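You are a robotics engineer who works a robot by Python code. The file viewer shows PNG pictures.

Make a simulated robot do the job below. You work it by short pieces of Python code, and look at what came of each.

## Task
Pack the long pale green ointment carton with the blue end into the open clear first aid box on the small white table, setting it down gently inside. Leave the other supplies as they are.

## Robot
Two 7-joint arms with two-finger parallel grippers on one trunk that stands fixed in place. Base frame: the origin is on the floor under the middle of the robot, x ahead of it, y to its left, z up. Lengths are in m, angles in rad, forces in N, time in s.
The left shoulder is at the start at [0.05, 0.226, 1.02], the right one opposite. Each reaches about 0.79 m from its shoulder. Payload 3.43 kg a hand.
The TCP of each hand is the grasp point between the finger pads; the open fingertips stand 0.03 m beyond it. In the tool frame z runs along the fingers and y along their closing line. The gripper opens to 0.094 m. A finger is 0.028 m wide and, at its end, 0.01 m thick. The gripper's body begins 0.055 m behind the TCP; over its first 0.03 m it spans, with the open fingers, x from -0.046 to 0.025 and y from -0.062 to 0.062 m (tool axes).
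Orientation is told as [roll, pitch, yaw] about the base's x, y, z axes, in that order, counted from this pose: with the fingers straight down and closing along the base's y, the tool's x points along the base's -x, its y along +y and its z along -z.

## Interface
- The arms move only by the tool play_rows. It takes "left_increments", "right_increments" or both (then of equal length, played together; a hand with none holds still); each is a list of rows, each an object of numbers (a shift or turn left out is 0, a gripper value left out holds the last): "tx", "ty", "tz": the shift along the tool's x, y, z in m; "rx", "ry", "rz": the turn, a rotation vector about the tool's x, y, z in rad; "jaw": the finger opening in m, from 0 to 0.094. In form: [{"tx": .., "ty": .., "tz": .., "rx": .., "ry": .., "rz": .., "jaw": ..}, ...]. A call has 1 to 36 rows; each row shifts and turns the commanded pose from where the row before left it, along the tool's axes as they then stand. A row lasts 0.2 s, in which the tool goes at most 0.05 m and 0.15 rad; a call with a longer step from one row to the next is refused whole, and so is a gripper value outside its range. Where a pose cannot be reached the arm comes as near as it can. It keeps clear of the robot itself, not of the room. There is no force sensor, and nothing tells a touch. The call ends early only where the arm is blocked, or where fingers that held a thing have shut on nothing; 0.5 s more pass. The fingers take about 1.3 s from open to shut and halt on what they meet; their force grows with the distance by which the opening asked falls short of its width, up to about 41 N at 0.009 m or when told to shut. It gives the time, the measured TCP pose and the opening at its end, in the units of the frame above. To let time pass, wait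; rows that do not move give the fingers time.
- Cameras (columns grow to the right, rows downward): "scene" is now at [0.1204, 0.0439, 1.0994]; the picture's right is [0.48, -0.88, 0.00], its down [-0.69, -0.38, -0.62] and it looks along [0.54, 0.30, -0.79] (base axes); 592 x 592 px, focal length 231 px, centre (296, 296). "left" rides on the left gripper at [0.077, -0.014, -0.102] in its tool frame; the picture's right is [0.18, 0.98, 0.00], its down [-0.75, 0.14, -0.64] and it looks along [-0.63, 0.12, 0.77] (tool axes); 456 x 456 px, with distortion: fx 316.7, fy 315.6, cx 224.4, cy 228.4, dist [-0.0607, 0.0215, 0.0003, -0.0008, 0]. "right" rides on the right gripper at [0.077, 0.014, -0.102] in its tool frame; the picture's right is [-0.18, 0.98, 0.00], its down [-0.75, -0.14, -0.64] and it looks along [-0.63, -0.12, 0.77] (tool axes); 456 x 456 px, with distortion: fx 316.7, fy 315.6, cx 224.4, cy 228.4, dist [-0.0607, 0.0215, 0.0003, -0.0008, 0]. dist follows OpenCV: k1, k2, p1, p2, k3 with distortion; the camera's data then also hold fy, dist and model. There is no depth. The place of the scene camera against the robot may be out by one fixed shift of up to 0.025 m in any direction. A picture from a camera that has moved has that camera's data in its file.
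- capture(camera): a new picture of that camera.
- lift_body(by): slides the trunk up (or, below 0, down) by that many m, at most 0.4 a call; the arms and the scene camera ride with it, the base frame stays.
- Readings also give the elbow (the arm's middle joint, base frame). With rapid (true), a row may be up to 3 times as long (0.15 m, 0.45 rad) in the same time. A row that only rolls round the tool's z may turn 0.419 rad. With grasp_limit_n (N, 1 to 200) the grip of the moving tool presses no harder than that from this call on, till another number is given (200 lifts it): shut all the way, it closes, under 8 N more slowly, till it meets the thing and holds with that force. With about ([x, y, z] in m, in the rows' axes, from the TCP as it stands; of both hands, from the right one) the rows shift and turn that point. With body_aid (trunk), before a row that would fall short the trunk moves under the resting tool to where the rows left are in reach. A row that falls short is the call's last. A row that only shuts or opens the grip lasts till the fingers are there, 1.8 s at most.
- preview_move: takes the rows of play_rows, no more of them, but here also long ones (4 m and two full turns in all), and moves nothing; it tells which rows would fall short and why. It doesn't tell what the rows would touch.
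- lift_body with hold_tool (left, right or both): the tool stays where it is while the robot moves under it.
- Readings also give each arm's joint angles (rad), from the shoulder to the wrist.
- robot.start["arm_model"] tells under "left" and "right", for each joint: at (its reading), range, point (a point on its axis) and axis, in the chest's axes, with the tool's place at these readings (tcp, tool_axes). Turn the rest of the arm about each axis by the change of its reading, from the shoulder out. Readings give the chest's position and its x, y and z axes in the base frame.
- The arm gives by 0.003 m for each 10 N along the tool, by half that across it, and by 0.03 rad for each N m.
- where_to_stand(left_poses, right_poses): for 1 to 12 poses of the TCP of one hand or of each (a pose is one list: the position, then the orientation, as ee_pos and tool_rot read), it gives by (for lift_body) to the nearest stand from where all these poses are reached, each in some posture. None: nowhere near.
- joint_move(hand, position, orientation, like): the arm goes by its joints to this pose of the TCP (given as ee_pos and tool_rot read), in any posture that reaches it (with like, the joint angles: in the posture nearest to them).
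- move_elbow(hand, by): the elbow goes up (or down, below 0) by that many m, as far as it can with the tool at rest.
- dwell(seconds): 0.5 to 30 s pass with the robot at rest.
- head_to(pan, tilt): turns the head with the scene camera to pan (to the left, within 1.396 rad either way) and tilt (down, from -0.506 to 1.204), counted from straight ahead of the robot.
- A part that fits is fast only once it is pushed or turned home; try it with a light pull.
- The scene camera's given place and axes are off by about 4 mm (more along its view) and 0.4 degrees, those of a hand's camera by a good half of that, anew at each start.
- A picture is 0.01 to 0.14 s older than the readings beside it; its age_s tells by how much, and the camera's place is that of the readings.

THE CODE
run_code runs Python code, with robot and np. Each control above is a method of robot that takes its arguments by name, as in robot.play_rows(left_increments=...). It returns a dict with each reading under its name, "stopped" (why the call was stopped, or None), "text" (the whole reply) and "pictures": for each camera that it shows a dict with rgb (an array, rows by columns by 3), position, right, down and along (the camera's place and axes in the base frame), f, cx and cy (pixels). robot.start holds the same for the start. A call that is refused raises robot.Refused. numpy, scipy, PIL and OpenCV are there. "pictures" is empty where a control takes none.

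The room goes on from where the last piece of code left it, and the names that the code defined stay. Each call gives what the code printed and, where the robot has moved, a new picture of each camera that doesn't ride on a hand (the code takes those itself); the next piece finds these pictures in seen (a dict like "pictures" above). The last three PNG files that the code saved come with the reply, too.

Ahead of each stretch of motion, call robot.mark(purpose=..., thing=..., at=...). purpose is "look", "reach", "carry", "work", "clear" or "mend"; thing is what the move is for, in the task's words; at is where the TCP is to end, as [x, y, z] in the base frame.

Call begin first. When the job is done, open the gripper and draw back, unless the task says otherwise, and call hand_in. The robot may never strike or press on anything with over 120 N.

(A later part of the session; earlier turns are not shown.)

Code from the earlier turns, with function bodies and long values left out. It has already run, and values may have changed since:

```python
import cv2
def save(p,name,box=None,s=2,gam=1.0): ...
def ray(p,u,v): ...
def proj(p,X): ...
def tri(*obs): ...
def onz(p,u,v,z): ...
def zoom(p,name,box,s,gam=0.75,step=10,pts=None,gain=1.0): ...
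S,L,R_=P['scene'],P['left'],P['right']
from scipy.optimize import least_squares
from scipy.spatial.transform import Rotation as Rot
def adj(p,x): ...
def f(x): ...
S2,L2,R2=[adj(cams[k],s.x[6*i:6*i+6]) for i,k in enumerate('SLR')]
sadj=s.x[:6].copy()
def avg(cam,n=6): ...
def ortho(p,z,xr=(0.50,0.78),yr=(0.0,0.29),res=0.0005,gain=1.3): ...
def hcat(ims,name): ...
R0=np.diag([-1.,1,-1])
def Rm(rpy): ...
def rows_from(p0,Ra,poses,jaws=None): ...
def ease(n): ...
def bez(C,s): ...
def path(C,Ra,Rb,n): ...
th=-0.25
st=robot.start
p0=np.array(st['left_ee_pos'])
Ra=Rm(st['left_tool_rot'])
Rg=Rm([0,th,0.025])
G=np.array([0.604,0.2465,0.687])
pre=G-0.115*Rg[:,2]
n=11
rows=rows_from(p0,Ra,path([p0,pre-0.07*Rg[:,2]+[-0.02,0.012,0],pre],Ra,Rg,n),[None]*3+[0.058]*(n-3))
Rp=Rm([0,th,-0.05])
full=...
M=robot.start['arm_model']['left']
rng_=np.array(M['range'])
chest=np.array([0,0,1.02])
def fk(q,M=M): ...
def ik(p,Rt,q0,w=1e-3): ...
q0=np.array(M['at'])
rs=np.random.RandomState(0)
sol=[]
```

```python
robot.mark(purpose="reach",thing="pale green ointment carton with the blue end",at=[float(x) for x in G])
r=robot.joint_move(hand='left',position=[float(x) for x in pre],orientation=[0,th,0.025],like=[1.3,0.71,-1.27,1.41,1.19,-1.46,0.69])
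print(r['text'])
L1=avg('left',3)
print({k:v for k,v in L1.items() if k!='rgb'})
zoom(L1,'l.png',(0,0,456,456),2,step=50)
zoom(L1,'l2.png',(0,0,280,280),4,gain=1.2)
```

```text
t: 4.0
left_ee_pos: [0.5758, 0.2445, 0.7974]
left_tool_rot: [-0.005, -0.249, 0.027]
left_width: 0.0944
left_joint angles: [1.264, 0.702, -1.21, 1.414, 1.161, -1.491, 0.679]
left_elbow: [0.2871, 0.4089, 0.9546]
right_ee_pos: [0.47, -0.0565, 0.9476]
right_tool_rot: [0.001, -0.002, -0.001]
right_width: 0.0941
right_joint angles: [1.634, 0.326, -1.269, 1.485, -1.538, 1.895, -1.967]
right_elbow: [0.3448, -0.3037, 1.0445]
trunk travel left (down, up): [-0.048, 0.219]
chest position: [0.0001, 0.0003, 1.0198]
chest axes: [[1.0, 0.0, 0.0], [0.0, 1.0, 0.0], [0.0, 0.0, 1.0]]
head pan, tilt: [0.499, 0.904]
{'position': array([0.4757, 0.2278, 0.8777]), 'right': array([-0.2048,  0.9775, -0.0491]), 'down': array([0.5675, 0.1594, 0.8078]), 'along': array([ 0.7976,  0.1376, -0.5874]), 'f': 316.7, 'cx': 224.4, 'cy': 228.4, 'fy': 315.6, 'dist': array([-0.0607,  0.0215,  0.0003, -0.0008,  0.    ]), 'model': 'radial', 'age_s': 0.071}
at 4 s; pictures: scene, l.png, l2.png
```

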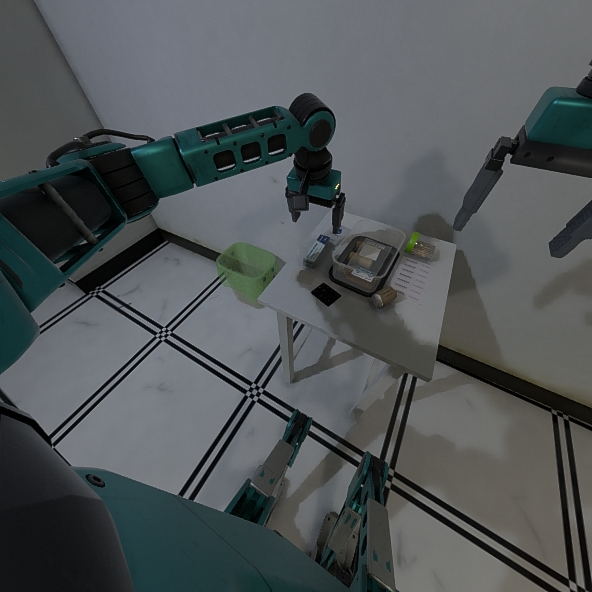

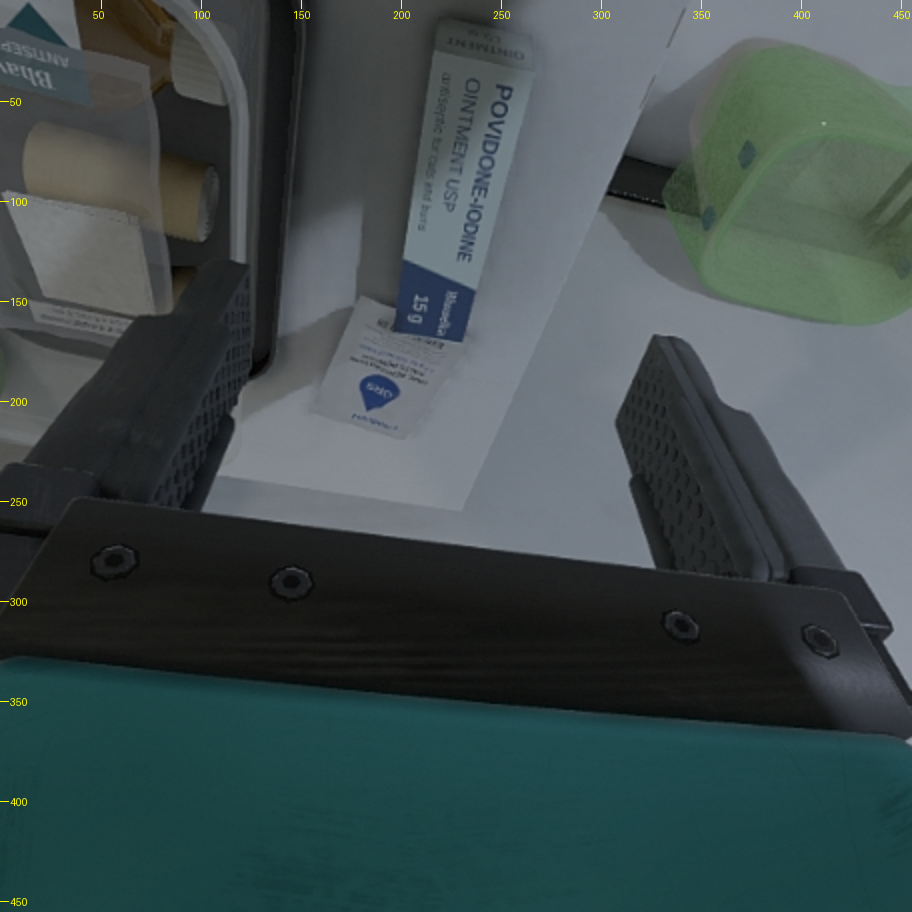

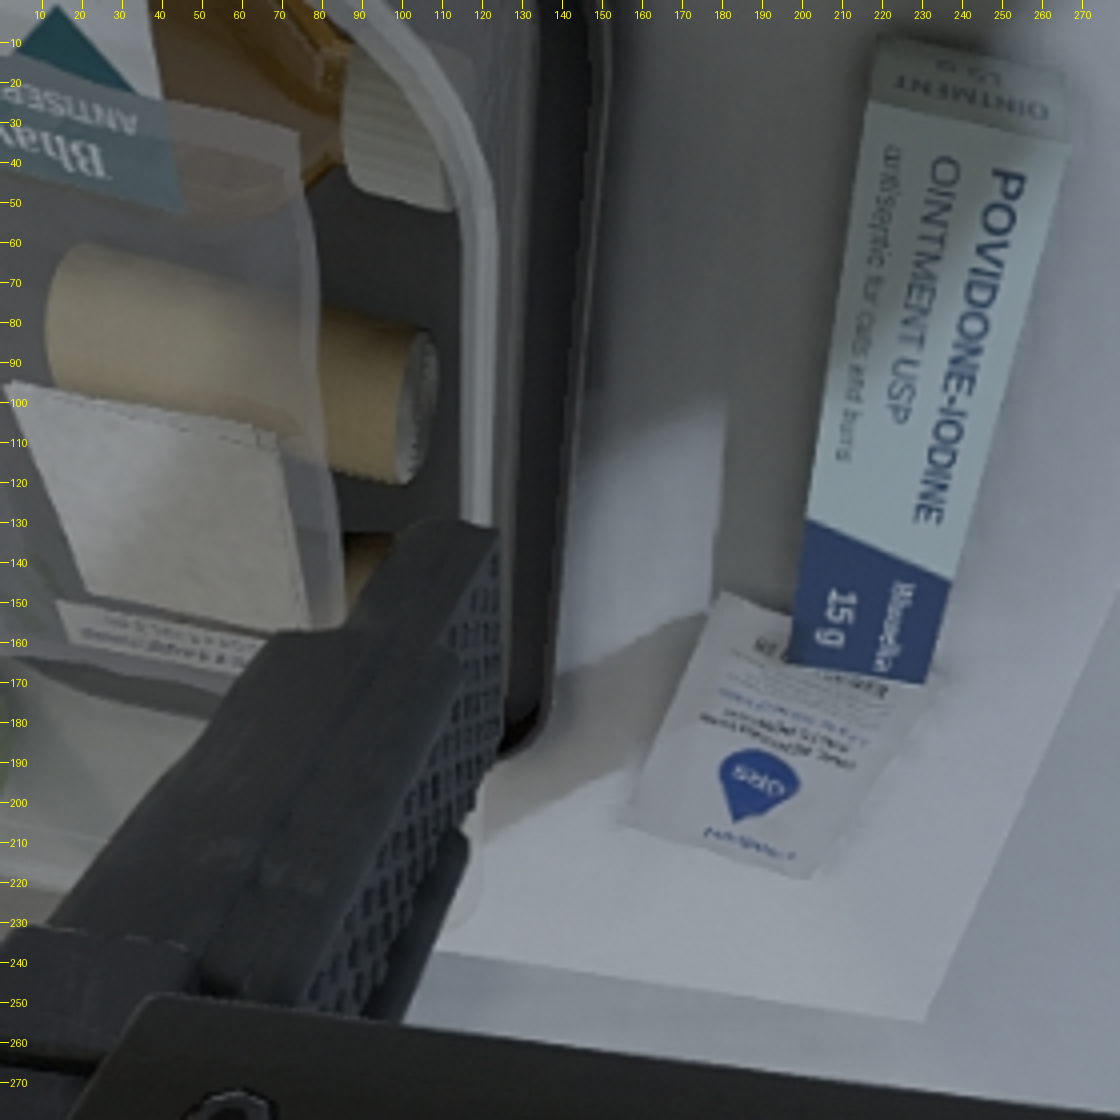

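```python
T={
'bl1':{'L':(59,49.3),'R':(405.8,7),'S':(328,306.3)},
'bl2':{'L':(50.8,88),'R':(385.8,57.3),'S':(340.8,295.1)},
'bl3':{'L':(99.3,110.8),'R':(433.3,66.3),'S':(323.1,282)},
'bl4':{'L':(110,74.5),'S':(310.1,291.9)},
'drop':{'L':(134,238),'R':(436,204),'S':(337.8,231),'M':(188.8,194.8)},
'c_fl':{'L':(152,217.5),'S':(320,233.8),'M':(230.5,170.8)},
'c_fr':{'L':(131.5,216),'S':(329.5,236.3),'M':(196,165)},
'c_nl':{'L':(153.5,149),'S':(303,257.5),'M':(267.5,35.5)},
'c_nr':{'L':(129.5,147.5),'S':(313.3,261),'M':(216.5,24.8)},
'c_nrb':{'S':(312.7,268.5),'M':(219,7.8),'L':(132.5,138)},
'c_nlb':{'S':(302.8,265),'M':(265,17.5),'L':(155.5,140.5)},
'blue_r':{'L':(131,195.8),'M':(201.3,129),'S':(324.5,244)},
'blue_l':{'L':(152.5,203.3),'M':(237.3,144.8),'S':(316.3,239.5)},
'tab_nl':{'L':(207.5,16),'S':(257.5,298.5)},
'tab_fl':{'M':(230.8,254.8),'S':(331.5,208.5)},
'g_nr':{'L':(25.3,182),'M':(0.5,94.8),'S':(375.3,259.9)},
'g_nl':{'M':(68.5,107.5),'S':(358.3,253.8)},
'g_fl':{'M':(77,157),'S':(365.1,243.5)},
'g_fr':{'M':(21.5,147.3),'S':(380.6,248.6)},
'p_nl':{'M':(74,32.5),'L':(63.5,152.8),'R':(407,122.5)},
'tri':{'M':(13.5,0.3),'L':(37.5,142),'R':(379.8,118.5)},
'lab':{'M':(46,53.3),'L':(49.8,161.8),'R':(385.5,138.5)},
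'plab':{'M':(13.5,149.5),'S':(383.5,248.6)},
}
def adjc(p,x):
    B=np.array([p['right'],p['down'],p['along']]).T
    return adj(p,np.r_[B@x[:3],B@x[3:6]])
def mk(x): return {'S':adj(S,x[:6]),'L':adjc(L,x[6:12]),'R':adjc(R_,x[12:18]),'M':adjc(L1,x[6:12]+x[18:24])}
c0=mk(np.r_[sadj,np.zeros(18)])
X0=[tri(*[(c0[k],*uv) for k,uv in t.items()])[0] for t in T.values()]
sig=np.repeat([0.015,0.007,0.002,0.004,0.002,0.004,0.0005,0.002],3)
def f(x):
    c=mk(x);r=[x[:24]/sig]
    for j,t in enumerate(T.values()):
        for k,uv in t.items(): r.append((proj(c[k],x[24+3*j:27+3*j])[0]-uv)/0.6)
    return np.concatenate(r)
s=least_squares(f,np.r_[sadj,np.zeros(18),np.ravel(X0)],loss='soft_l1',x_scale=0.01)
xa=s.x[:24];C=mk(xa);print(xa.reshape(4,6).round(4),s.cost)
W=dict(zip(T,s.x[24:].reshape(-1,3)))
for k,v in W.items():print(k,v.round(4))
for z in [0.71,0.72,0.73]:
    print(z,'M',onz(C['M'],119,60,z),onz(C['M'],118.5,125,z),'R',onz(C['R'],455,123,z),onz(C['R'],438,168,z),'S',onz(C['S'],334,248.5,z),onz(C['S'],354,224,z))
Sb=adj(avg('scene',5),xa[:6]);Rb=adjc(avg('right',3),xa[12:18])
hcat([ortho(p,0.72,xr=(0.5,0.76),yr=(0.02,0.22),res=0.0004) for p in (Sb,C['M'],Rb)],'o.png')
hcat([ortho(p,0.682,xr=(0.5,0.76),yr=(0.02,0.22),res=0.0004) for p in (Sb,C['M'],Rb)],'o2.png')
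```

```text
[[ 0.0138  0.0105 -0.0001  0.0007  0.0013  0.0014]
 [ 0.0014  0.0007 -0.0026 -0.0069  0.0033 -0.0014]
 [-0.0011  0.0002  0.0006 -0.0021 -0.0014 -0.0004]
 [ 0.     -0.0003 -0.0002  0.0023  0.0002 -0.0005]] 11.926643342812289
bl1 [0.4557 0.1437 0.6465]
bl2 [0.503  0.128  0.6468]
bl3 [0.5228 0.1863 0.6459]
bl4 [0.4748 0.2012 0.6456]
drop [0.7354 0.2339 0.6511]
c_fl [0.6666 0.2656 0.6746]
c_fr [0.6668 0.2349 0.6758]
c_nl [0.5522 0.2624 0.6725]
c_nr [0.5532 0.2311 0.6735]
c_nrb [0.5524 0.2307 0.6484]
c_nlb [0.5514 0.2613 0.6475]
blue_r [0.6296 0.2337 0.6743]
blue_l [0.6398 0.265  0.6717]
tab_nl [0.3938 0.3082 0.6436]
tab_fl [0.873  0.3119 0.6342]
g_nr [0.6284 0.088  0.681 ]
g_nl [0.6289 0.1353 0.6803]
g_fl [0.6801 0.133  0.6788]
g_fr [0.6778 0.0884 0.6811]
p_nl [0.5728 0.1482 0.6812]
tri [0.5633 0.1155 0.6789]
lab [0.592  0.1263 0.6773]
plab [0.681  0.0814 0.682 ]
0.71 M [0.568  0.1823 0.71  ] [0.6119 0.1798 0.71  ] R [0.5688 0.1881 0.71  ] [0.6263 0.1823 0.71  ] S [0.5841 0.1906 0.71  ] [0.7089 0.182  0.71  ]
0.72 M [0.5624 0.185  0.72  ] [0.6038 0.1827 0.72  ] R [0.5636 0.1814 0.72  ] [0.6194 0.1757 0.72  ] S [0.5726 0.1871 0.72  ] [0.6941 0.1788 0.72  ]
0.73 M [0.5569 0.1878 0.73  ] [0.5956 0.1856 0.73  ] R [0.5584 0.1746 0.73  ] [0.6125 0.1691 0.73  ] S [0.561  0.1836 0.73  ] [0.6793 0.1755 0.73  ]
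at 4 s; pictures: o.png, o2.png
```

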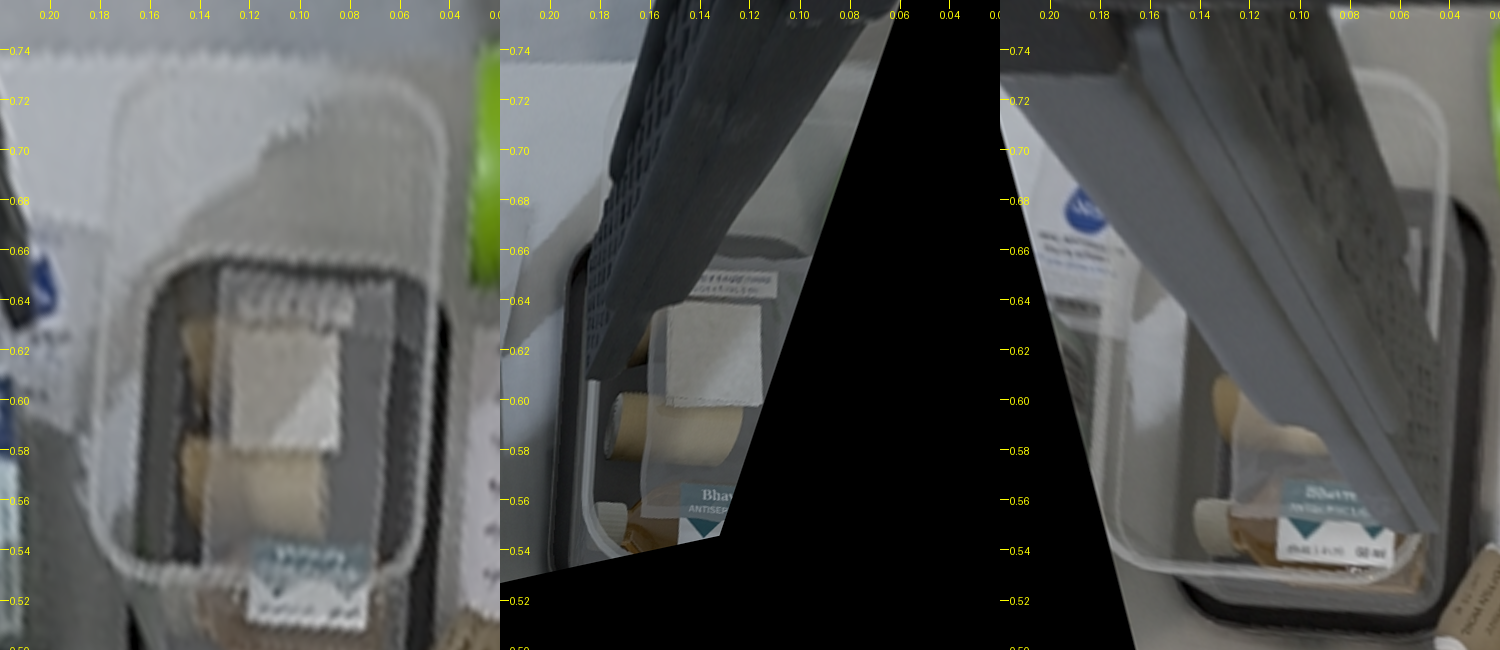

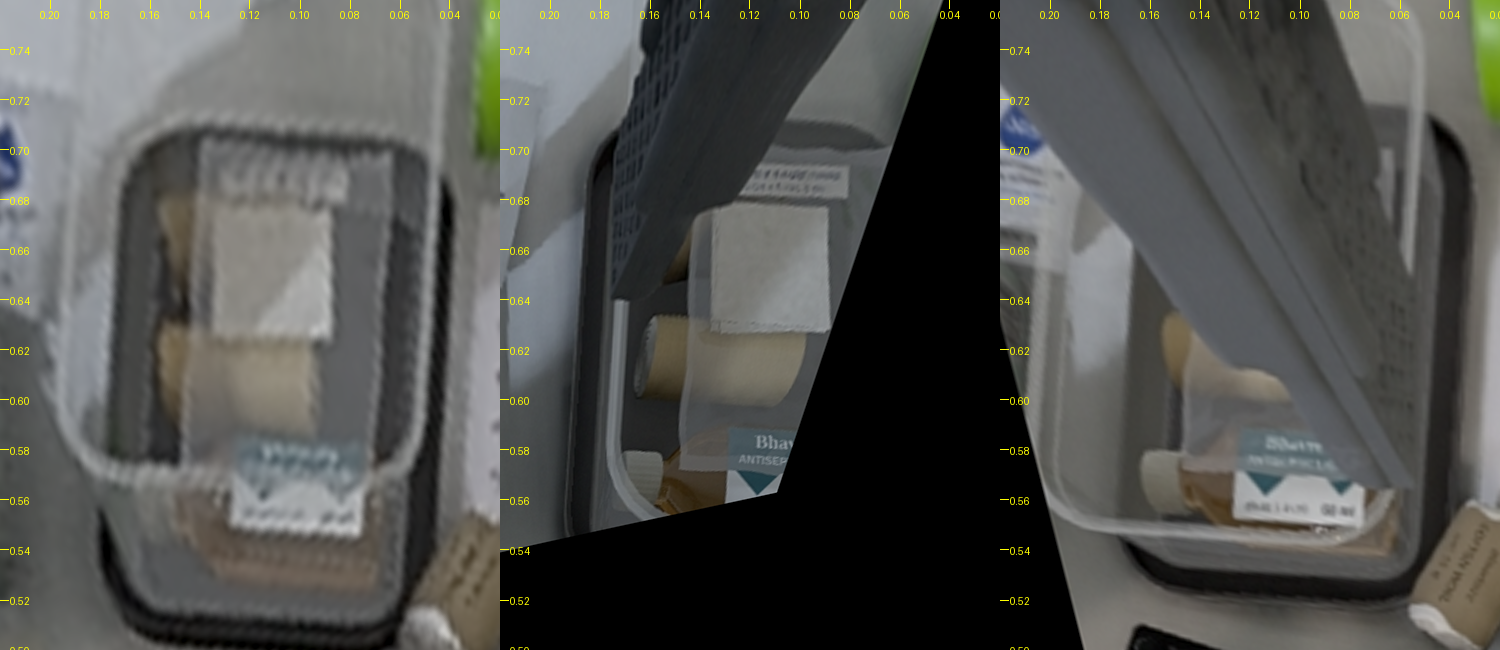

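```python
G=np.array([0.6045,0.2482,0.684]);Rg=Rm([0,th,0.03])
p=np.array(r['left_ee_pos']);Ra=Rm(r['left_tool_rot'])
n=9
rows=rows_from(p,Ra,path([p,G-0.055*Rg[:,2],G],Ra,Rg,n),[0.056]*n)
pv=robot.preview_move(left_increments=rows);print(pv['text'])
if 'short' not in pv['text']:
    robot.mark(purpose="reach",thing="pale green ointment carton with the blue end",at=[float(x) for x in G])
    r=robot.play_rows(left_increments=rows+[{'jaw':0.056},{'jaw':0.0}],grasp_limit_n=12)
    print(r['text'])
    L3=avg('left',3);zoom(L3,'l.png',(0,0,456,456),2,step=50)
    S3=avg('scene',3);zoom(S3,'s.png',(280,190,430,320),7,gain=1.3)
    rg=r
```

```text
every row is in reach
t: 8.8
left_ee_pos: [0.6057, 0.2502, 0.6855]
left_tool_rot: [0.005, -0.251, 0.025]
left_width: 0.0302
left_joint angles: [1.129, 0.567, -1.272, 1.107, 1.082, -1.236, 0.562]
left_elbow: [0.293, 0.3748, 0.9123]
right_ee_pos: [0.47, -0.0565, 0.9476]
right_tool_rot: [0.001, -0.002, -0.003]
right_width: 0.0941
right_joint angles: [1.634, 0.326, -1.269, 1.485, -1.536, 1.895, -1.967]
right_elbow: [0.3448, -0.3037, 1.0445]
left joints allow a turn about the tool's z of: [3.665, -3.316]
trunk travel left (down, up): [-0.048, 0.219]
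chest position: [0.0001, 0.0003, 1.0197]
chest axes: [[1.0, 0.0, 0.0], [0.0, 1.0, 0.0], [0.0, 0.0, 1.0]]
head pan, tilt: [0.499, 0.904]
at 9 s; pictures: scene, l.png, s.png
```

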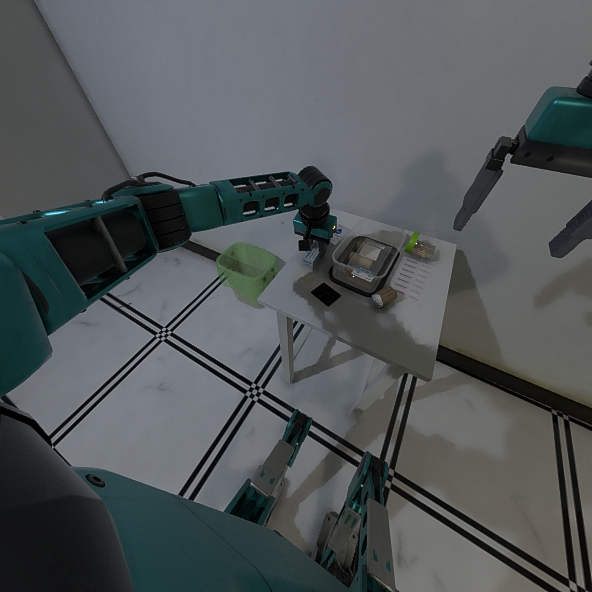

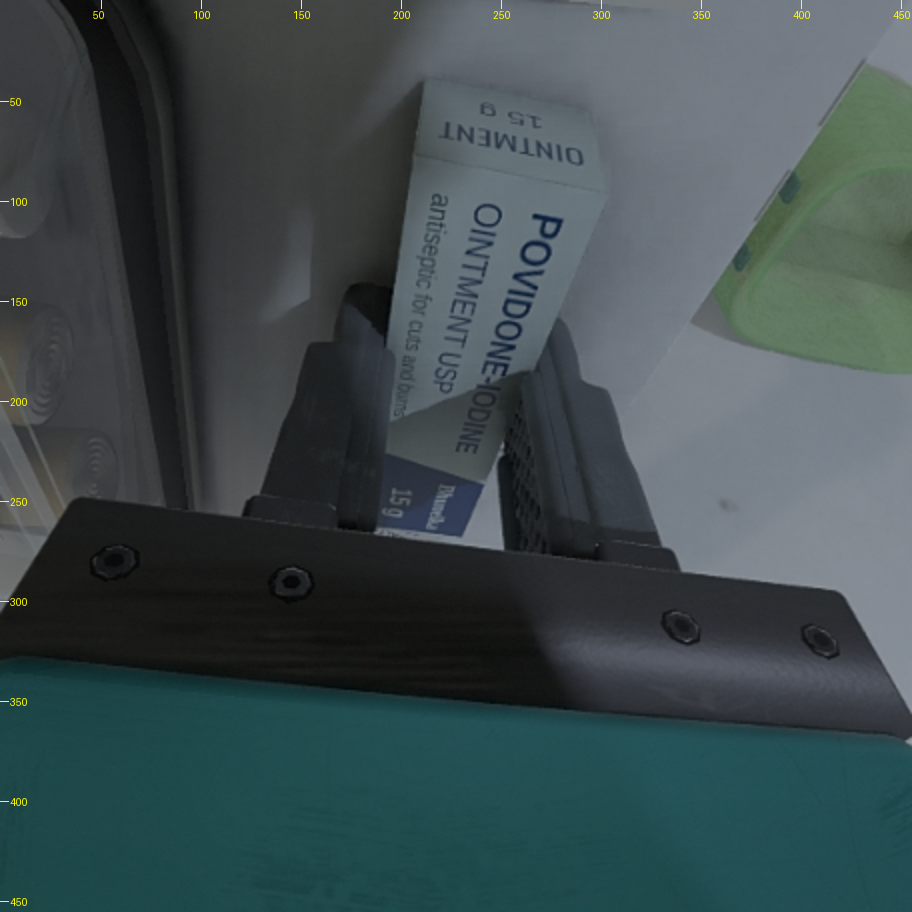

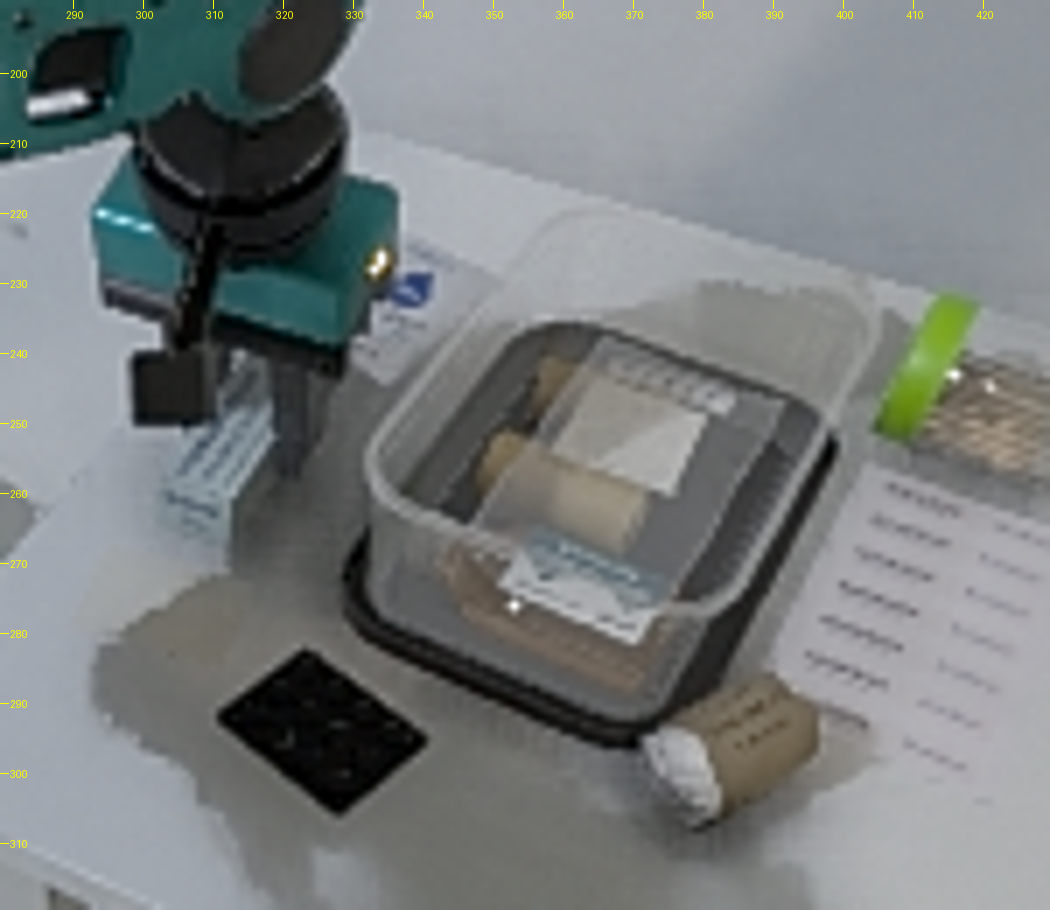

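```python
p=np.array(r['left_ee_pos']);Ra=Rm(r['left_tool_rot'])
Rp=Rm([0.003,-0.251,-0.05]);H=np.array([0.629,0.116,0.742]);Z=np.array([0,0,1.])
ps=path([p,p+0.08*Z,p+0.16*Z,H+0.085*Z,H+0.045*Z,H],Ra,Rp,18)
ok=all(q[2]>0.772 for q,_ in ps if 0.145<q[1]<0.222)
rows=rows_from(p,Ra,ps)
pv=robot.preview_move(left_increments=rows);print(pv['text'],ok);print(np.array([q for q,_ in ps]).round(3))
if ok and 'short' not in pv['text']:
    robot.mark(purpose="carry",thing="ointment carton into the clear first aid box",at=[0.629,0.116,0.7205])
    r=robot.play_rows(left_increments=rows);print(r['text'])
    L4=avg('left',3);zoom(L4,'l.png',(70,0,410,290),3,step=10)
    S4=avg('scene',3);zoom(S4,'s.png',(300,190,430,320),7,gain=1.3)
    R4=avg('right',3);zoom(R4,'r.png',(296,60,456,260),5,gain=1.3)
```

```text
every row is in reach True
[[0.606 0.25  0.689]
 [0.606 0.25  0.699]
 [0.606 0.25  0.715]
 [0.606 0.248 0.734]
 [0.607 0.244 0.755]
 [0.608 0.235 0.776]
 [0.611 0.221 0.793]
 [0.614 0.204 0.804]
 [0.617 0.183 0.81 ]
 [0.621 0.163 0.809]
 [0.624 0.145 0.803]
 [0.626 0.131 0.793]
 [0.628 0.123 0.781]
 [0.629 0.118 0.769]
 [0.629 0.116 0.758]
 [0.629 0.116 0.75 ]
 [0.629 0.116 0.744]
 [0.629 0.116 0.742]]
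t: 12.7
left_ee_pos: [0.6279, 0.1167, 0.7419]
left_tool_rot: [0.003, -0.252, -0.046]
left_width: 0.0302
left_joint angles: [1.26, 0.251, -1.276, 0.955, 1.052, -1.363, 0.632]
left_elbow: [0.3369, 0.2843, 0.9366]
right_ee_pos: [0.47, -0.0566, 0.9476]
right_tool_rot: [0.001, -0.002, -0.003]
right_width: 0.0941
right_joint angles: [1.635, 0.326, -1.269, 1.484, -1.536, 1.897, -1.967]
right_elbow: [0.3411, -0.3056, 1.0458]
left joints allow a turn about the tool's z of: [3.665, -2.443]
trunk travel left (down, up): [-0.048, 0.219]
chest position: [0.0002, -0.0005, 1.0195]
chest axes: [[1.0, 0.0, 0.0], [0.0, 1.0, 0.0], [0.0, 0.0, 1.0]]
head pan, tilt: [0.499, 0.904]
at 13 s; pictures: scene, l.png, s.png, r.png
```

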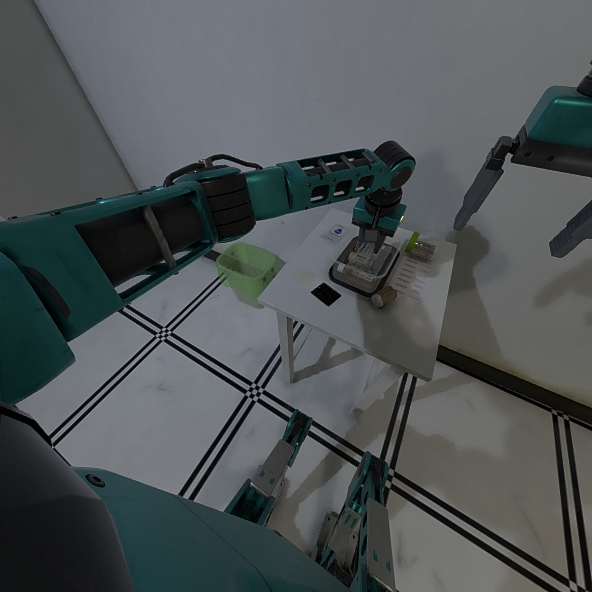

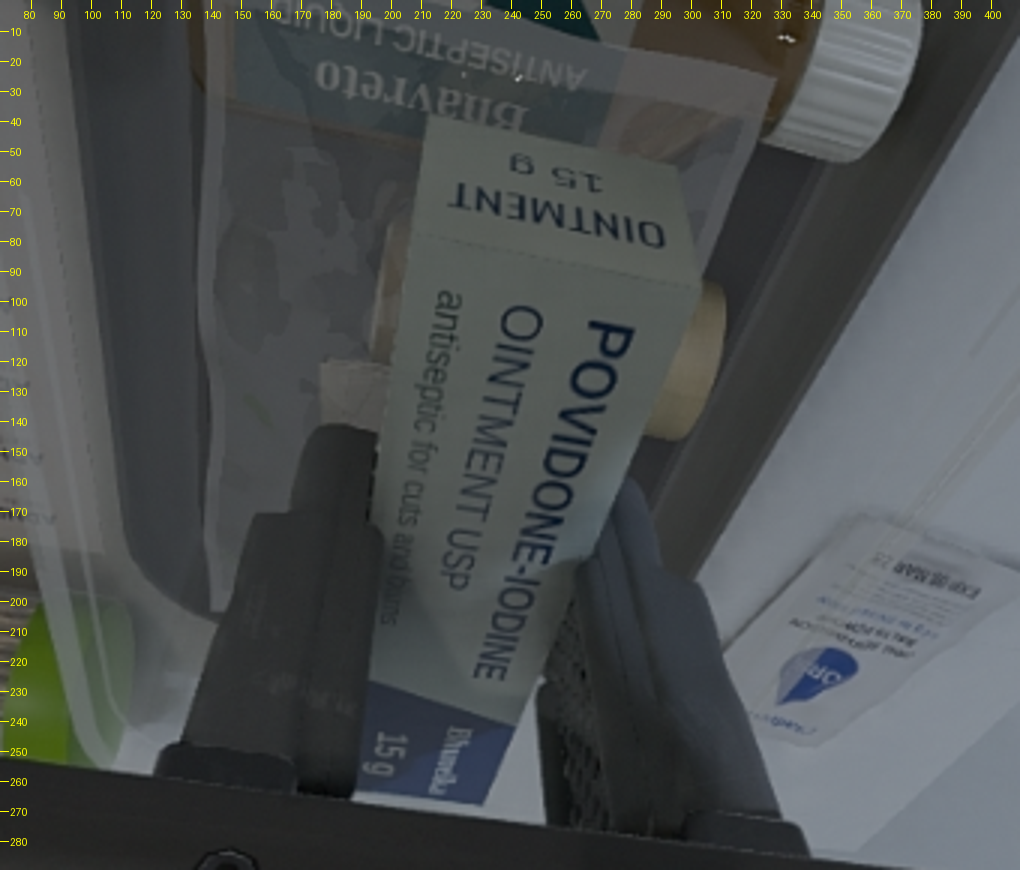

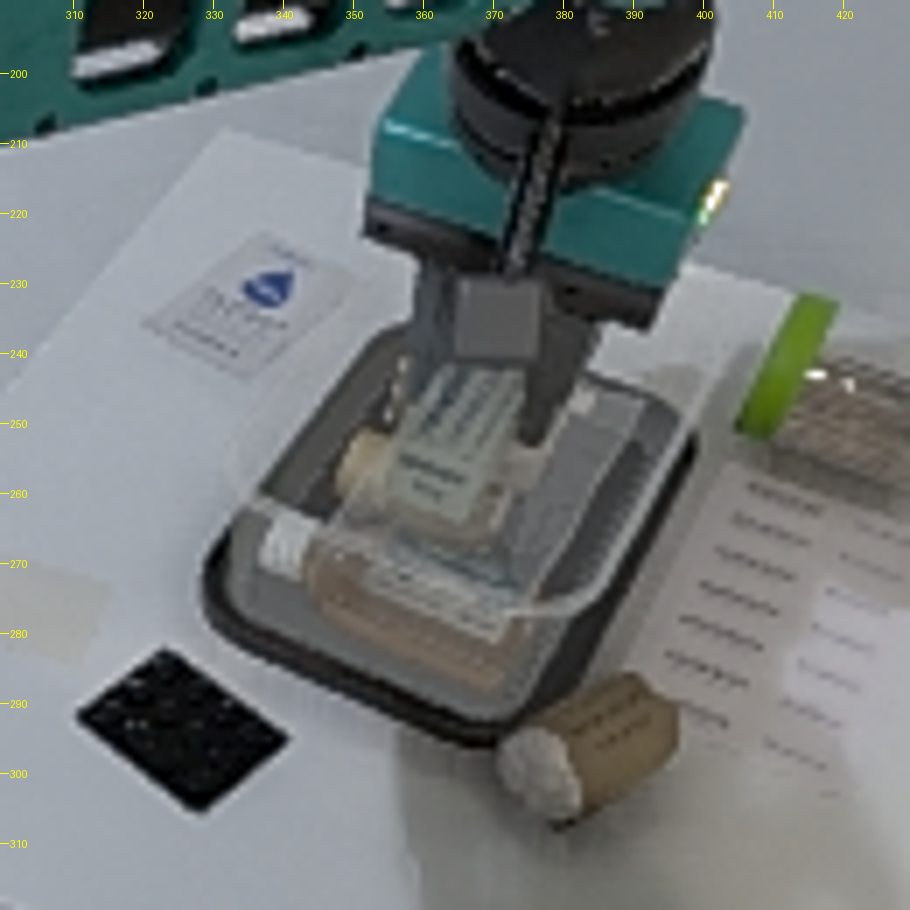

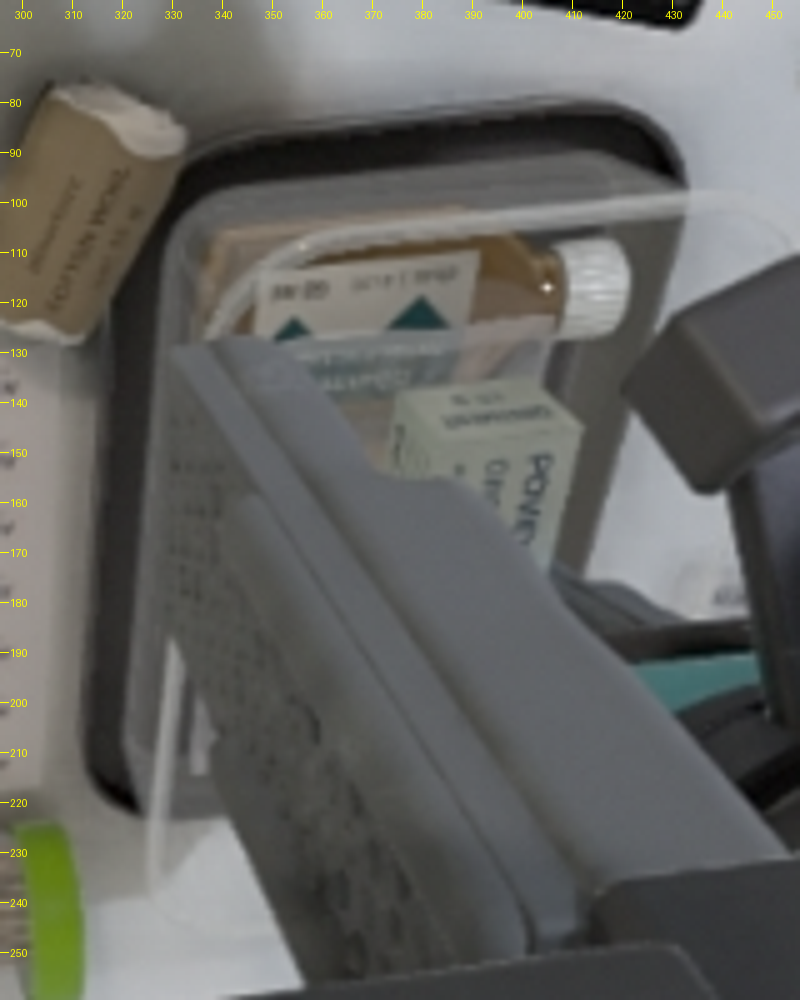

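```python
T['p_nl']['N']=(328.5,25.2);T['g_nr']['N']=(176.5,119.5);T['drop']['N']=(342.8,223.5)
for k,uv in {'c_nr':(206.5,77),'c_nl':(303,95.5),'c_nrb':(212,39),'c_nlb':(294.5,54.5),'c_fl':(230.5,268),'blue_l':(241,241.5)}.items():T[k]['K']=uv
def mk2(x):
    c=mk(x);c['N']=adjc(L4,x[6:12]+x[24:30]);c['K']=adj(adjc(L3,x[6:12]),x[30:36]);return c
sig2=np.r_[sig,[.0005]*3,[.002]*3,.0005,.003,.0005,.002,.002,.01]
def f(x):
    c=mk2(x);r=[x[:36]/sig2]
    for j,t in enumerate(T.values()):
        for k,uv in t.items(): r.append((proj(c[k],x[36+3*j:39+3*j])[0]-uv)/0.6)
    return np.concatenate(r)
s=least_squares(f,np.r_[xa,np.zeros(12),np.ravel(list(W.values()))],loss='soft_l1',x_scale=0.01)
xb=s.x[:36];C2=mk2(xb);print(xb.reshape(6,6).round(4),s.cost)
W2=dict(zip(T,s.x[36:].reshape(-1,3)))
for k,v in W2.items():print(k,v.round(4))
```

```text
[[ 0.0151  0.0118 -0.0019  0.0009 -0.0006  0.0007]
 [ 0.0008  0.0008 -0.0026 -0.009   0.0042  0.0005]
 [-0.0003  0.0003  0.0006 -0.0024 -0.0001 -0.0002]
 [ 0.0001 -0.0003 -0.0002  0.0018  0.0005 -0.0001]
 [-0.0002  0.0001  0.0001 -0.0006 -0.001   0.0004]
 [-0.0003 -0.0053  0.     -0.0002  0.0005  0.0082]] 16.098596018801416
bl1 [0.456  0.1445 0.6478]
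bl2 [0.5031 0.1288 0.6482]
bl3 [0.5228 0.1869 0.6475]
bl4 [0.4752 0.2017 0.6467]
drop [0.7339 0.2341 0.6535]
c_fl [0.6675 0.2657 0.6748]
c_fr [0.6669 0.235  0.6769]
c_nl [0.5533 0.2624 0.6721]
c_nr [0.5538 0.2313 0.6737]
c_nrb [0.5524 0.2312 0.6508]
c_nlb [0.552  0.2615 0.6478]
blue_r [0.6298 0.2338 0.6753]
blue_l [0.6397 0.2649 0.6732]
tab_nl [0.3945 0.3084 0.6447]
tab_fl [0.8728 0.3119 0.6358]
g_nr [0.6277 0.0893 0.6829]
g_nl [0.6285 0.1359 0.6816]
g_fl [0.6795 0.1337 0.6801]
g_fr [0.6772 0.0893 0.6823]
p_nl [0.5724 0.1489 0.6828]
tri [0.5632 0.1164 0.6803]
lab [0.5917 0.1271 0.6789]
plab [0.6804 0.0822 0.6832]
at 13 s; pictures: none, as the robot has not moved
```

```python
p=np.array(r['left_ee_pos']);Ra=Rm(r['left_tool_rot'])
Q=np.array([p[0]+0.001,p[1],0.719])
robot.mark(purpose="carry",thing="ointment carton into the clear first aid box",at=[float(x) for x in Q])
r=robot.play_rows(left_increments=rows_from(p,Ra,path([p,Q+0.004*Z,Q],Ra,Ra,7)));print(r['text'])
L5=avg('left',3);zoom(L5,'l.png',(70,0,410,290),3,step=10)
R5=avg('right',3);zoom(R5,'r.png',(296,60,456,260),5,gain=1.3)
def sh(A,B,box):
    a=A['rgb'].mean(2).astype(np.float32)[box[1]:box[3],box[0]:box[2]];b=B['rgb'].mean(2).astype(np.float32)[box[1]:box[3],box[0]:box[2]]
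    try:
        cc,w=cv2.findTransformECC(a,b,np.eye(2,3,dtype=np.float32),cv2.MOTION_TRANSLATION);return w[:,2].round(2),round(cc,2)
    except Exception as e:return None
for box in [(215,48,290,85),(212,95,280,140),(194,238,228,264)]:print(sh(L3,L4,box),sh(L4,L5,box))
print(proj(adjc(L5,xb[6:12]+xb[24:30]),[W2['p_nl'],W2['g_nr'],W2['drop']]),proj(C2['N'],[W2['p_nl'],W2['g_nr'],W2['drop']]))
```

```text
t: 14.4
left_ee_pos: [0.6287, 0.1151, 0.7198]
left_tool_rot: [0.003, -0.254, -0.046]
left_width: 0.0302
left_joint angles: [1.239, 0.236, -1.311, 0.911, 1.058, -1.304, 0.623]
left_elbow: [0.3355, 0.2782, 0.9258]
right_ee_pos: [0.4699, -0.0566, 0.9475]
right_tool_rot: [0.001, -0.002, -0.003]
right_width: 0.0941
right_joint angles: [1.632, 0.326, -1.271, 1.485, -1.538, 1.895, -1.967]
right_elbow: [0.3406, -0.3047, 1.0449]
left joints allow a turn about the tool's z of: [3.665, -2.443]
trunk travel left (down, up): [-0.048, 0.219]
chest position: [-0.0009, 0.0001, 1.0217]
chest axes: [[1.0, 0.0, 0.0001], [0.0, 1.0, 0.0], [-0.0001, 0.0, 1.0]]
head pan, tilt: [0.499, 0.904]
(array([0.  , 0.14], dtype=float32), 0.6) (array([ 0.11, -0.19], dtype=float32), 0.79)
(array([-0.04,  0.  ], dtype=float32), 0.98) (array([ 0.04, -0.21], dtype=float32), 0.98)
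(array([-0.  , -0.04], dtype=float32), 0.98) (array([-0.02,  0.23], dtype=float32), 0.98)
[[341.50383059  45.9731831 ]
 [171.5413164  144.07483281]
 [348.95919384 242.8138529 ]] [[328.47326308  25.37805204]
 [176.45719684 119.30064696]
 [342.67967612 223.6340053 ]]
at 14 s; pictures: scene, l.png, r.png
```

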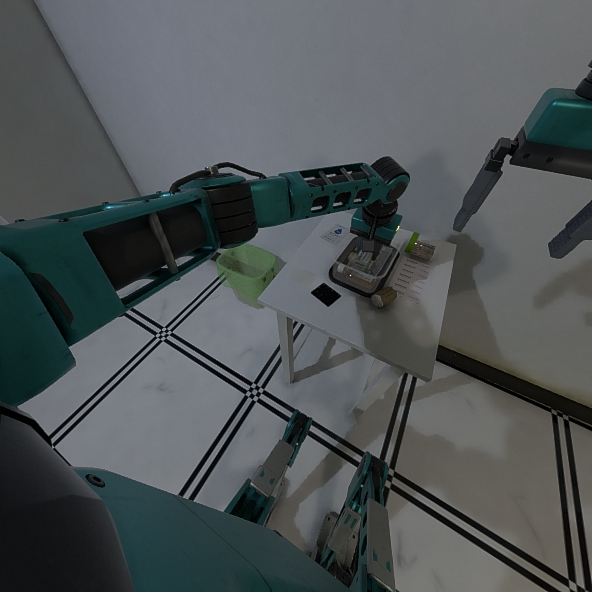

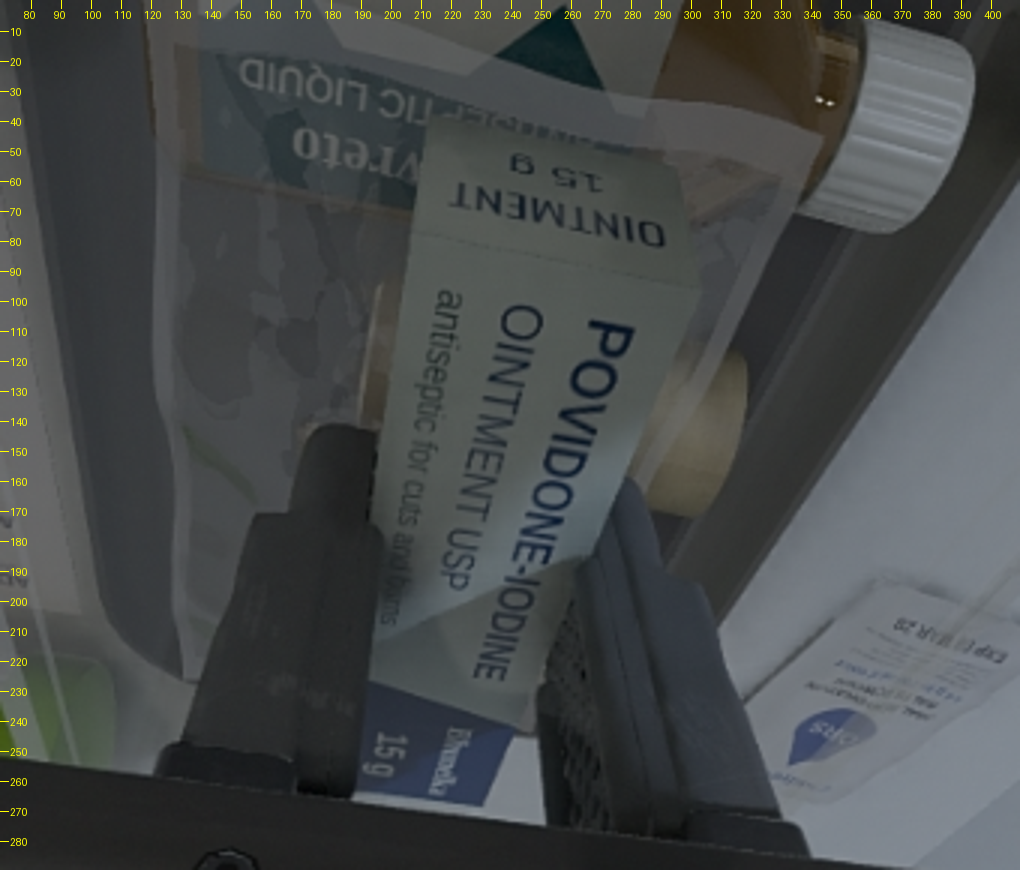

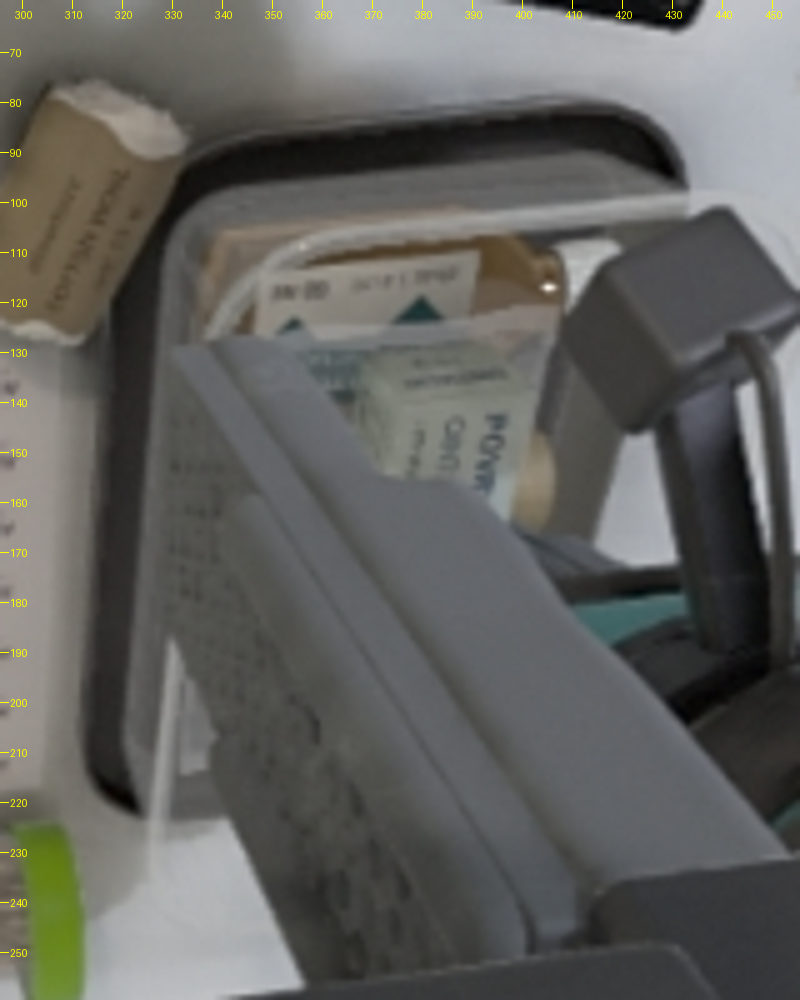

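```python
p=np.array(r['left_ee_pos']);Ra=Rm(r['left_tool_rot'])
E=np.array([0.585,0.145,0.86]);n=9
rows=[{'jaw':0.052},{'jaw':0.052}]+rows_from(p,Ra,path([p,p+0.09*Z,E],Ra,Ra,n),[None]*6+[0.094]*3)
pv=robot.preview_move(left_increments=rows);print(pv['text'])
if 'short' not in pv['text']:
    robot.mark(purpose="clear",thing="ointment carton in the first aid box",at=[float(x) for x in E])
    r=robot.play_rows(left_increments=rows);print(r['text'])
    L6=avg('left',3);zoom(L6,'l.png',(70,0,410,290),3,step=50)
    S6=avg('scene',4);save(S6,'s.png',(250,190,470,390),5,0.7)
    R6=avg('right',3);zoom(R6,'r.png',(256,0,456,270),4,gain=1.3)
```

```text
every row is in reach
t: 17.4
left_ee_pos: [0.5856, 0.1455, 0.86]
left_tool_rot: [0.001, -0.252, -0.045]
left_width: 0.0938
left_joint angles: [1.405, 0.463, -1.218, 1.332, 1.182, -1.618, 0.749]
left_elbow: [0.3301, 0.3465, 0.9805]
right_ee_pos: [0.47, -0.0565, 0.9476]
right_tool_rot: [0.001, -0.002, -0.003]
right_width: 0.0941
right_joint angles: [1.634, 0.326, -1.269, 1.485, -1.536, 1.895, -1.967]
right_elbow: [0.3406, -0.3047, 1.0449]
left joints allow a turn about the tool's z of: [3.665, -2.618]
trunk travel left (down, up): [-0.048, 0.219]
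chest position: [-0.0002, 0.0003, 1.0205]
chest axes: [[1.0, 0.0, 0.0], [0.0, 1.0, 0.0], [0.0, 0.0, 1.0]]
head pan, tilt: [0.499, 0.904]
at 18 s; pictures: scene, l.png, s.png, r.png
```

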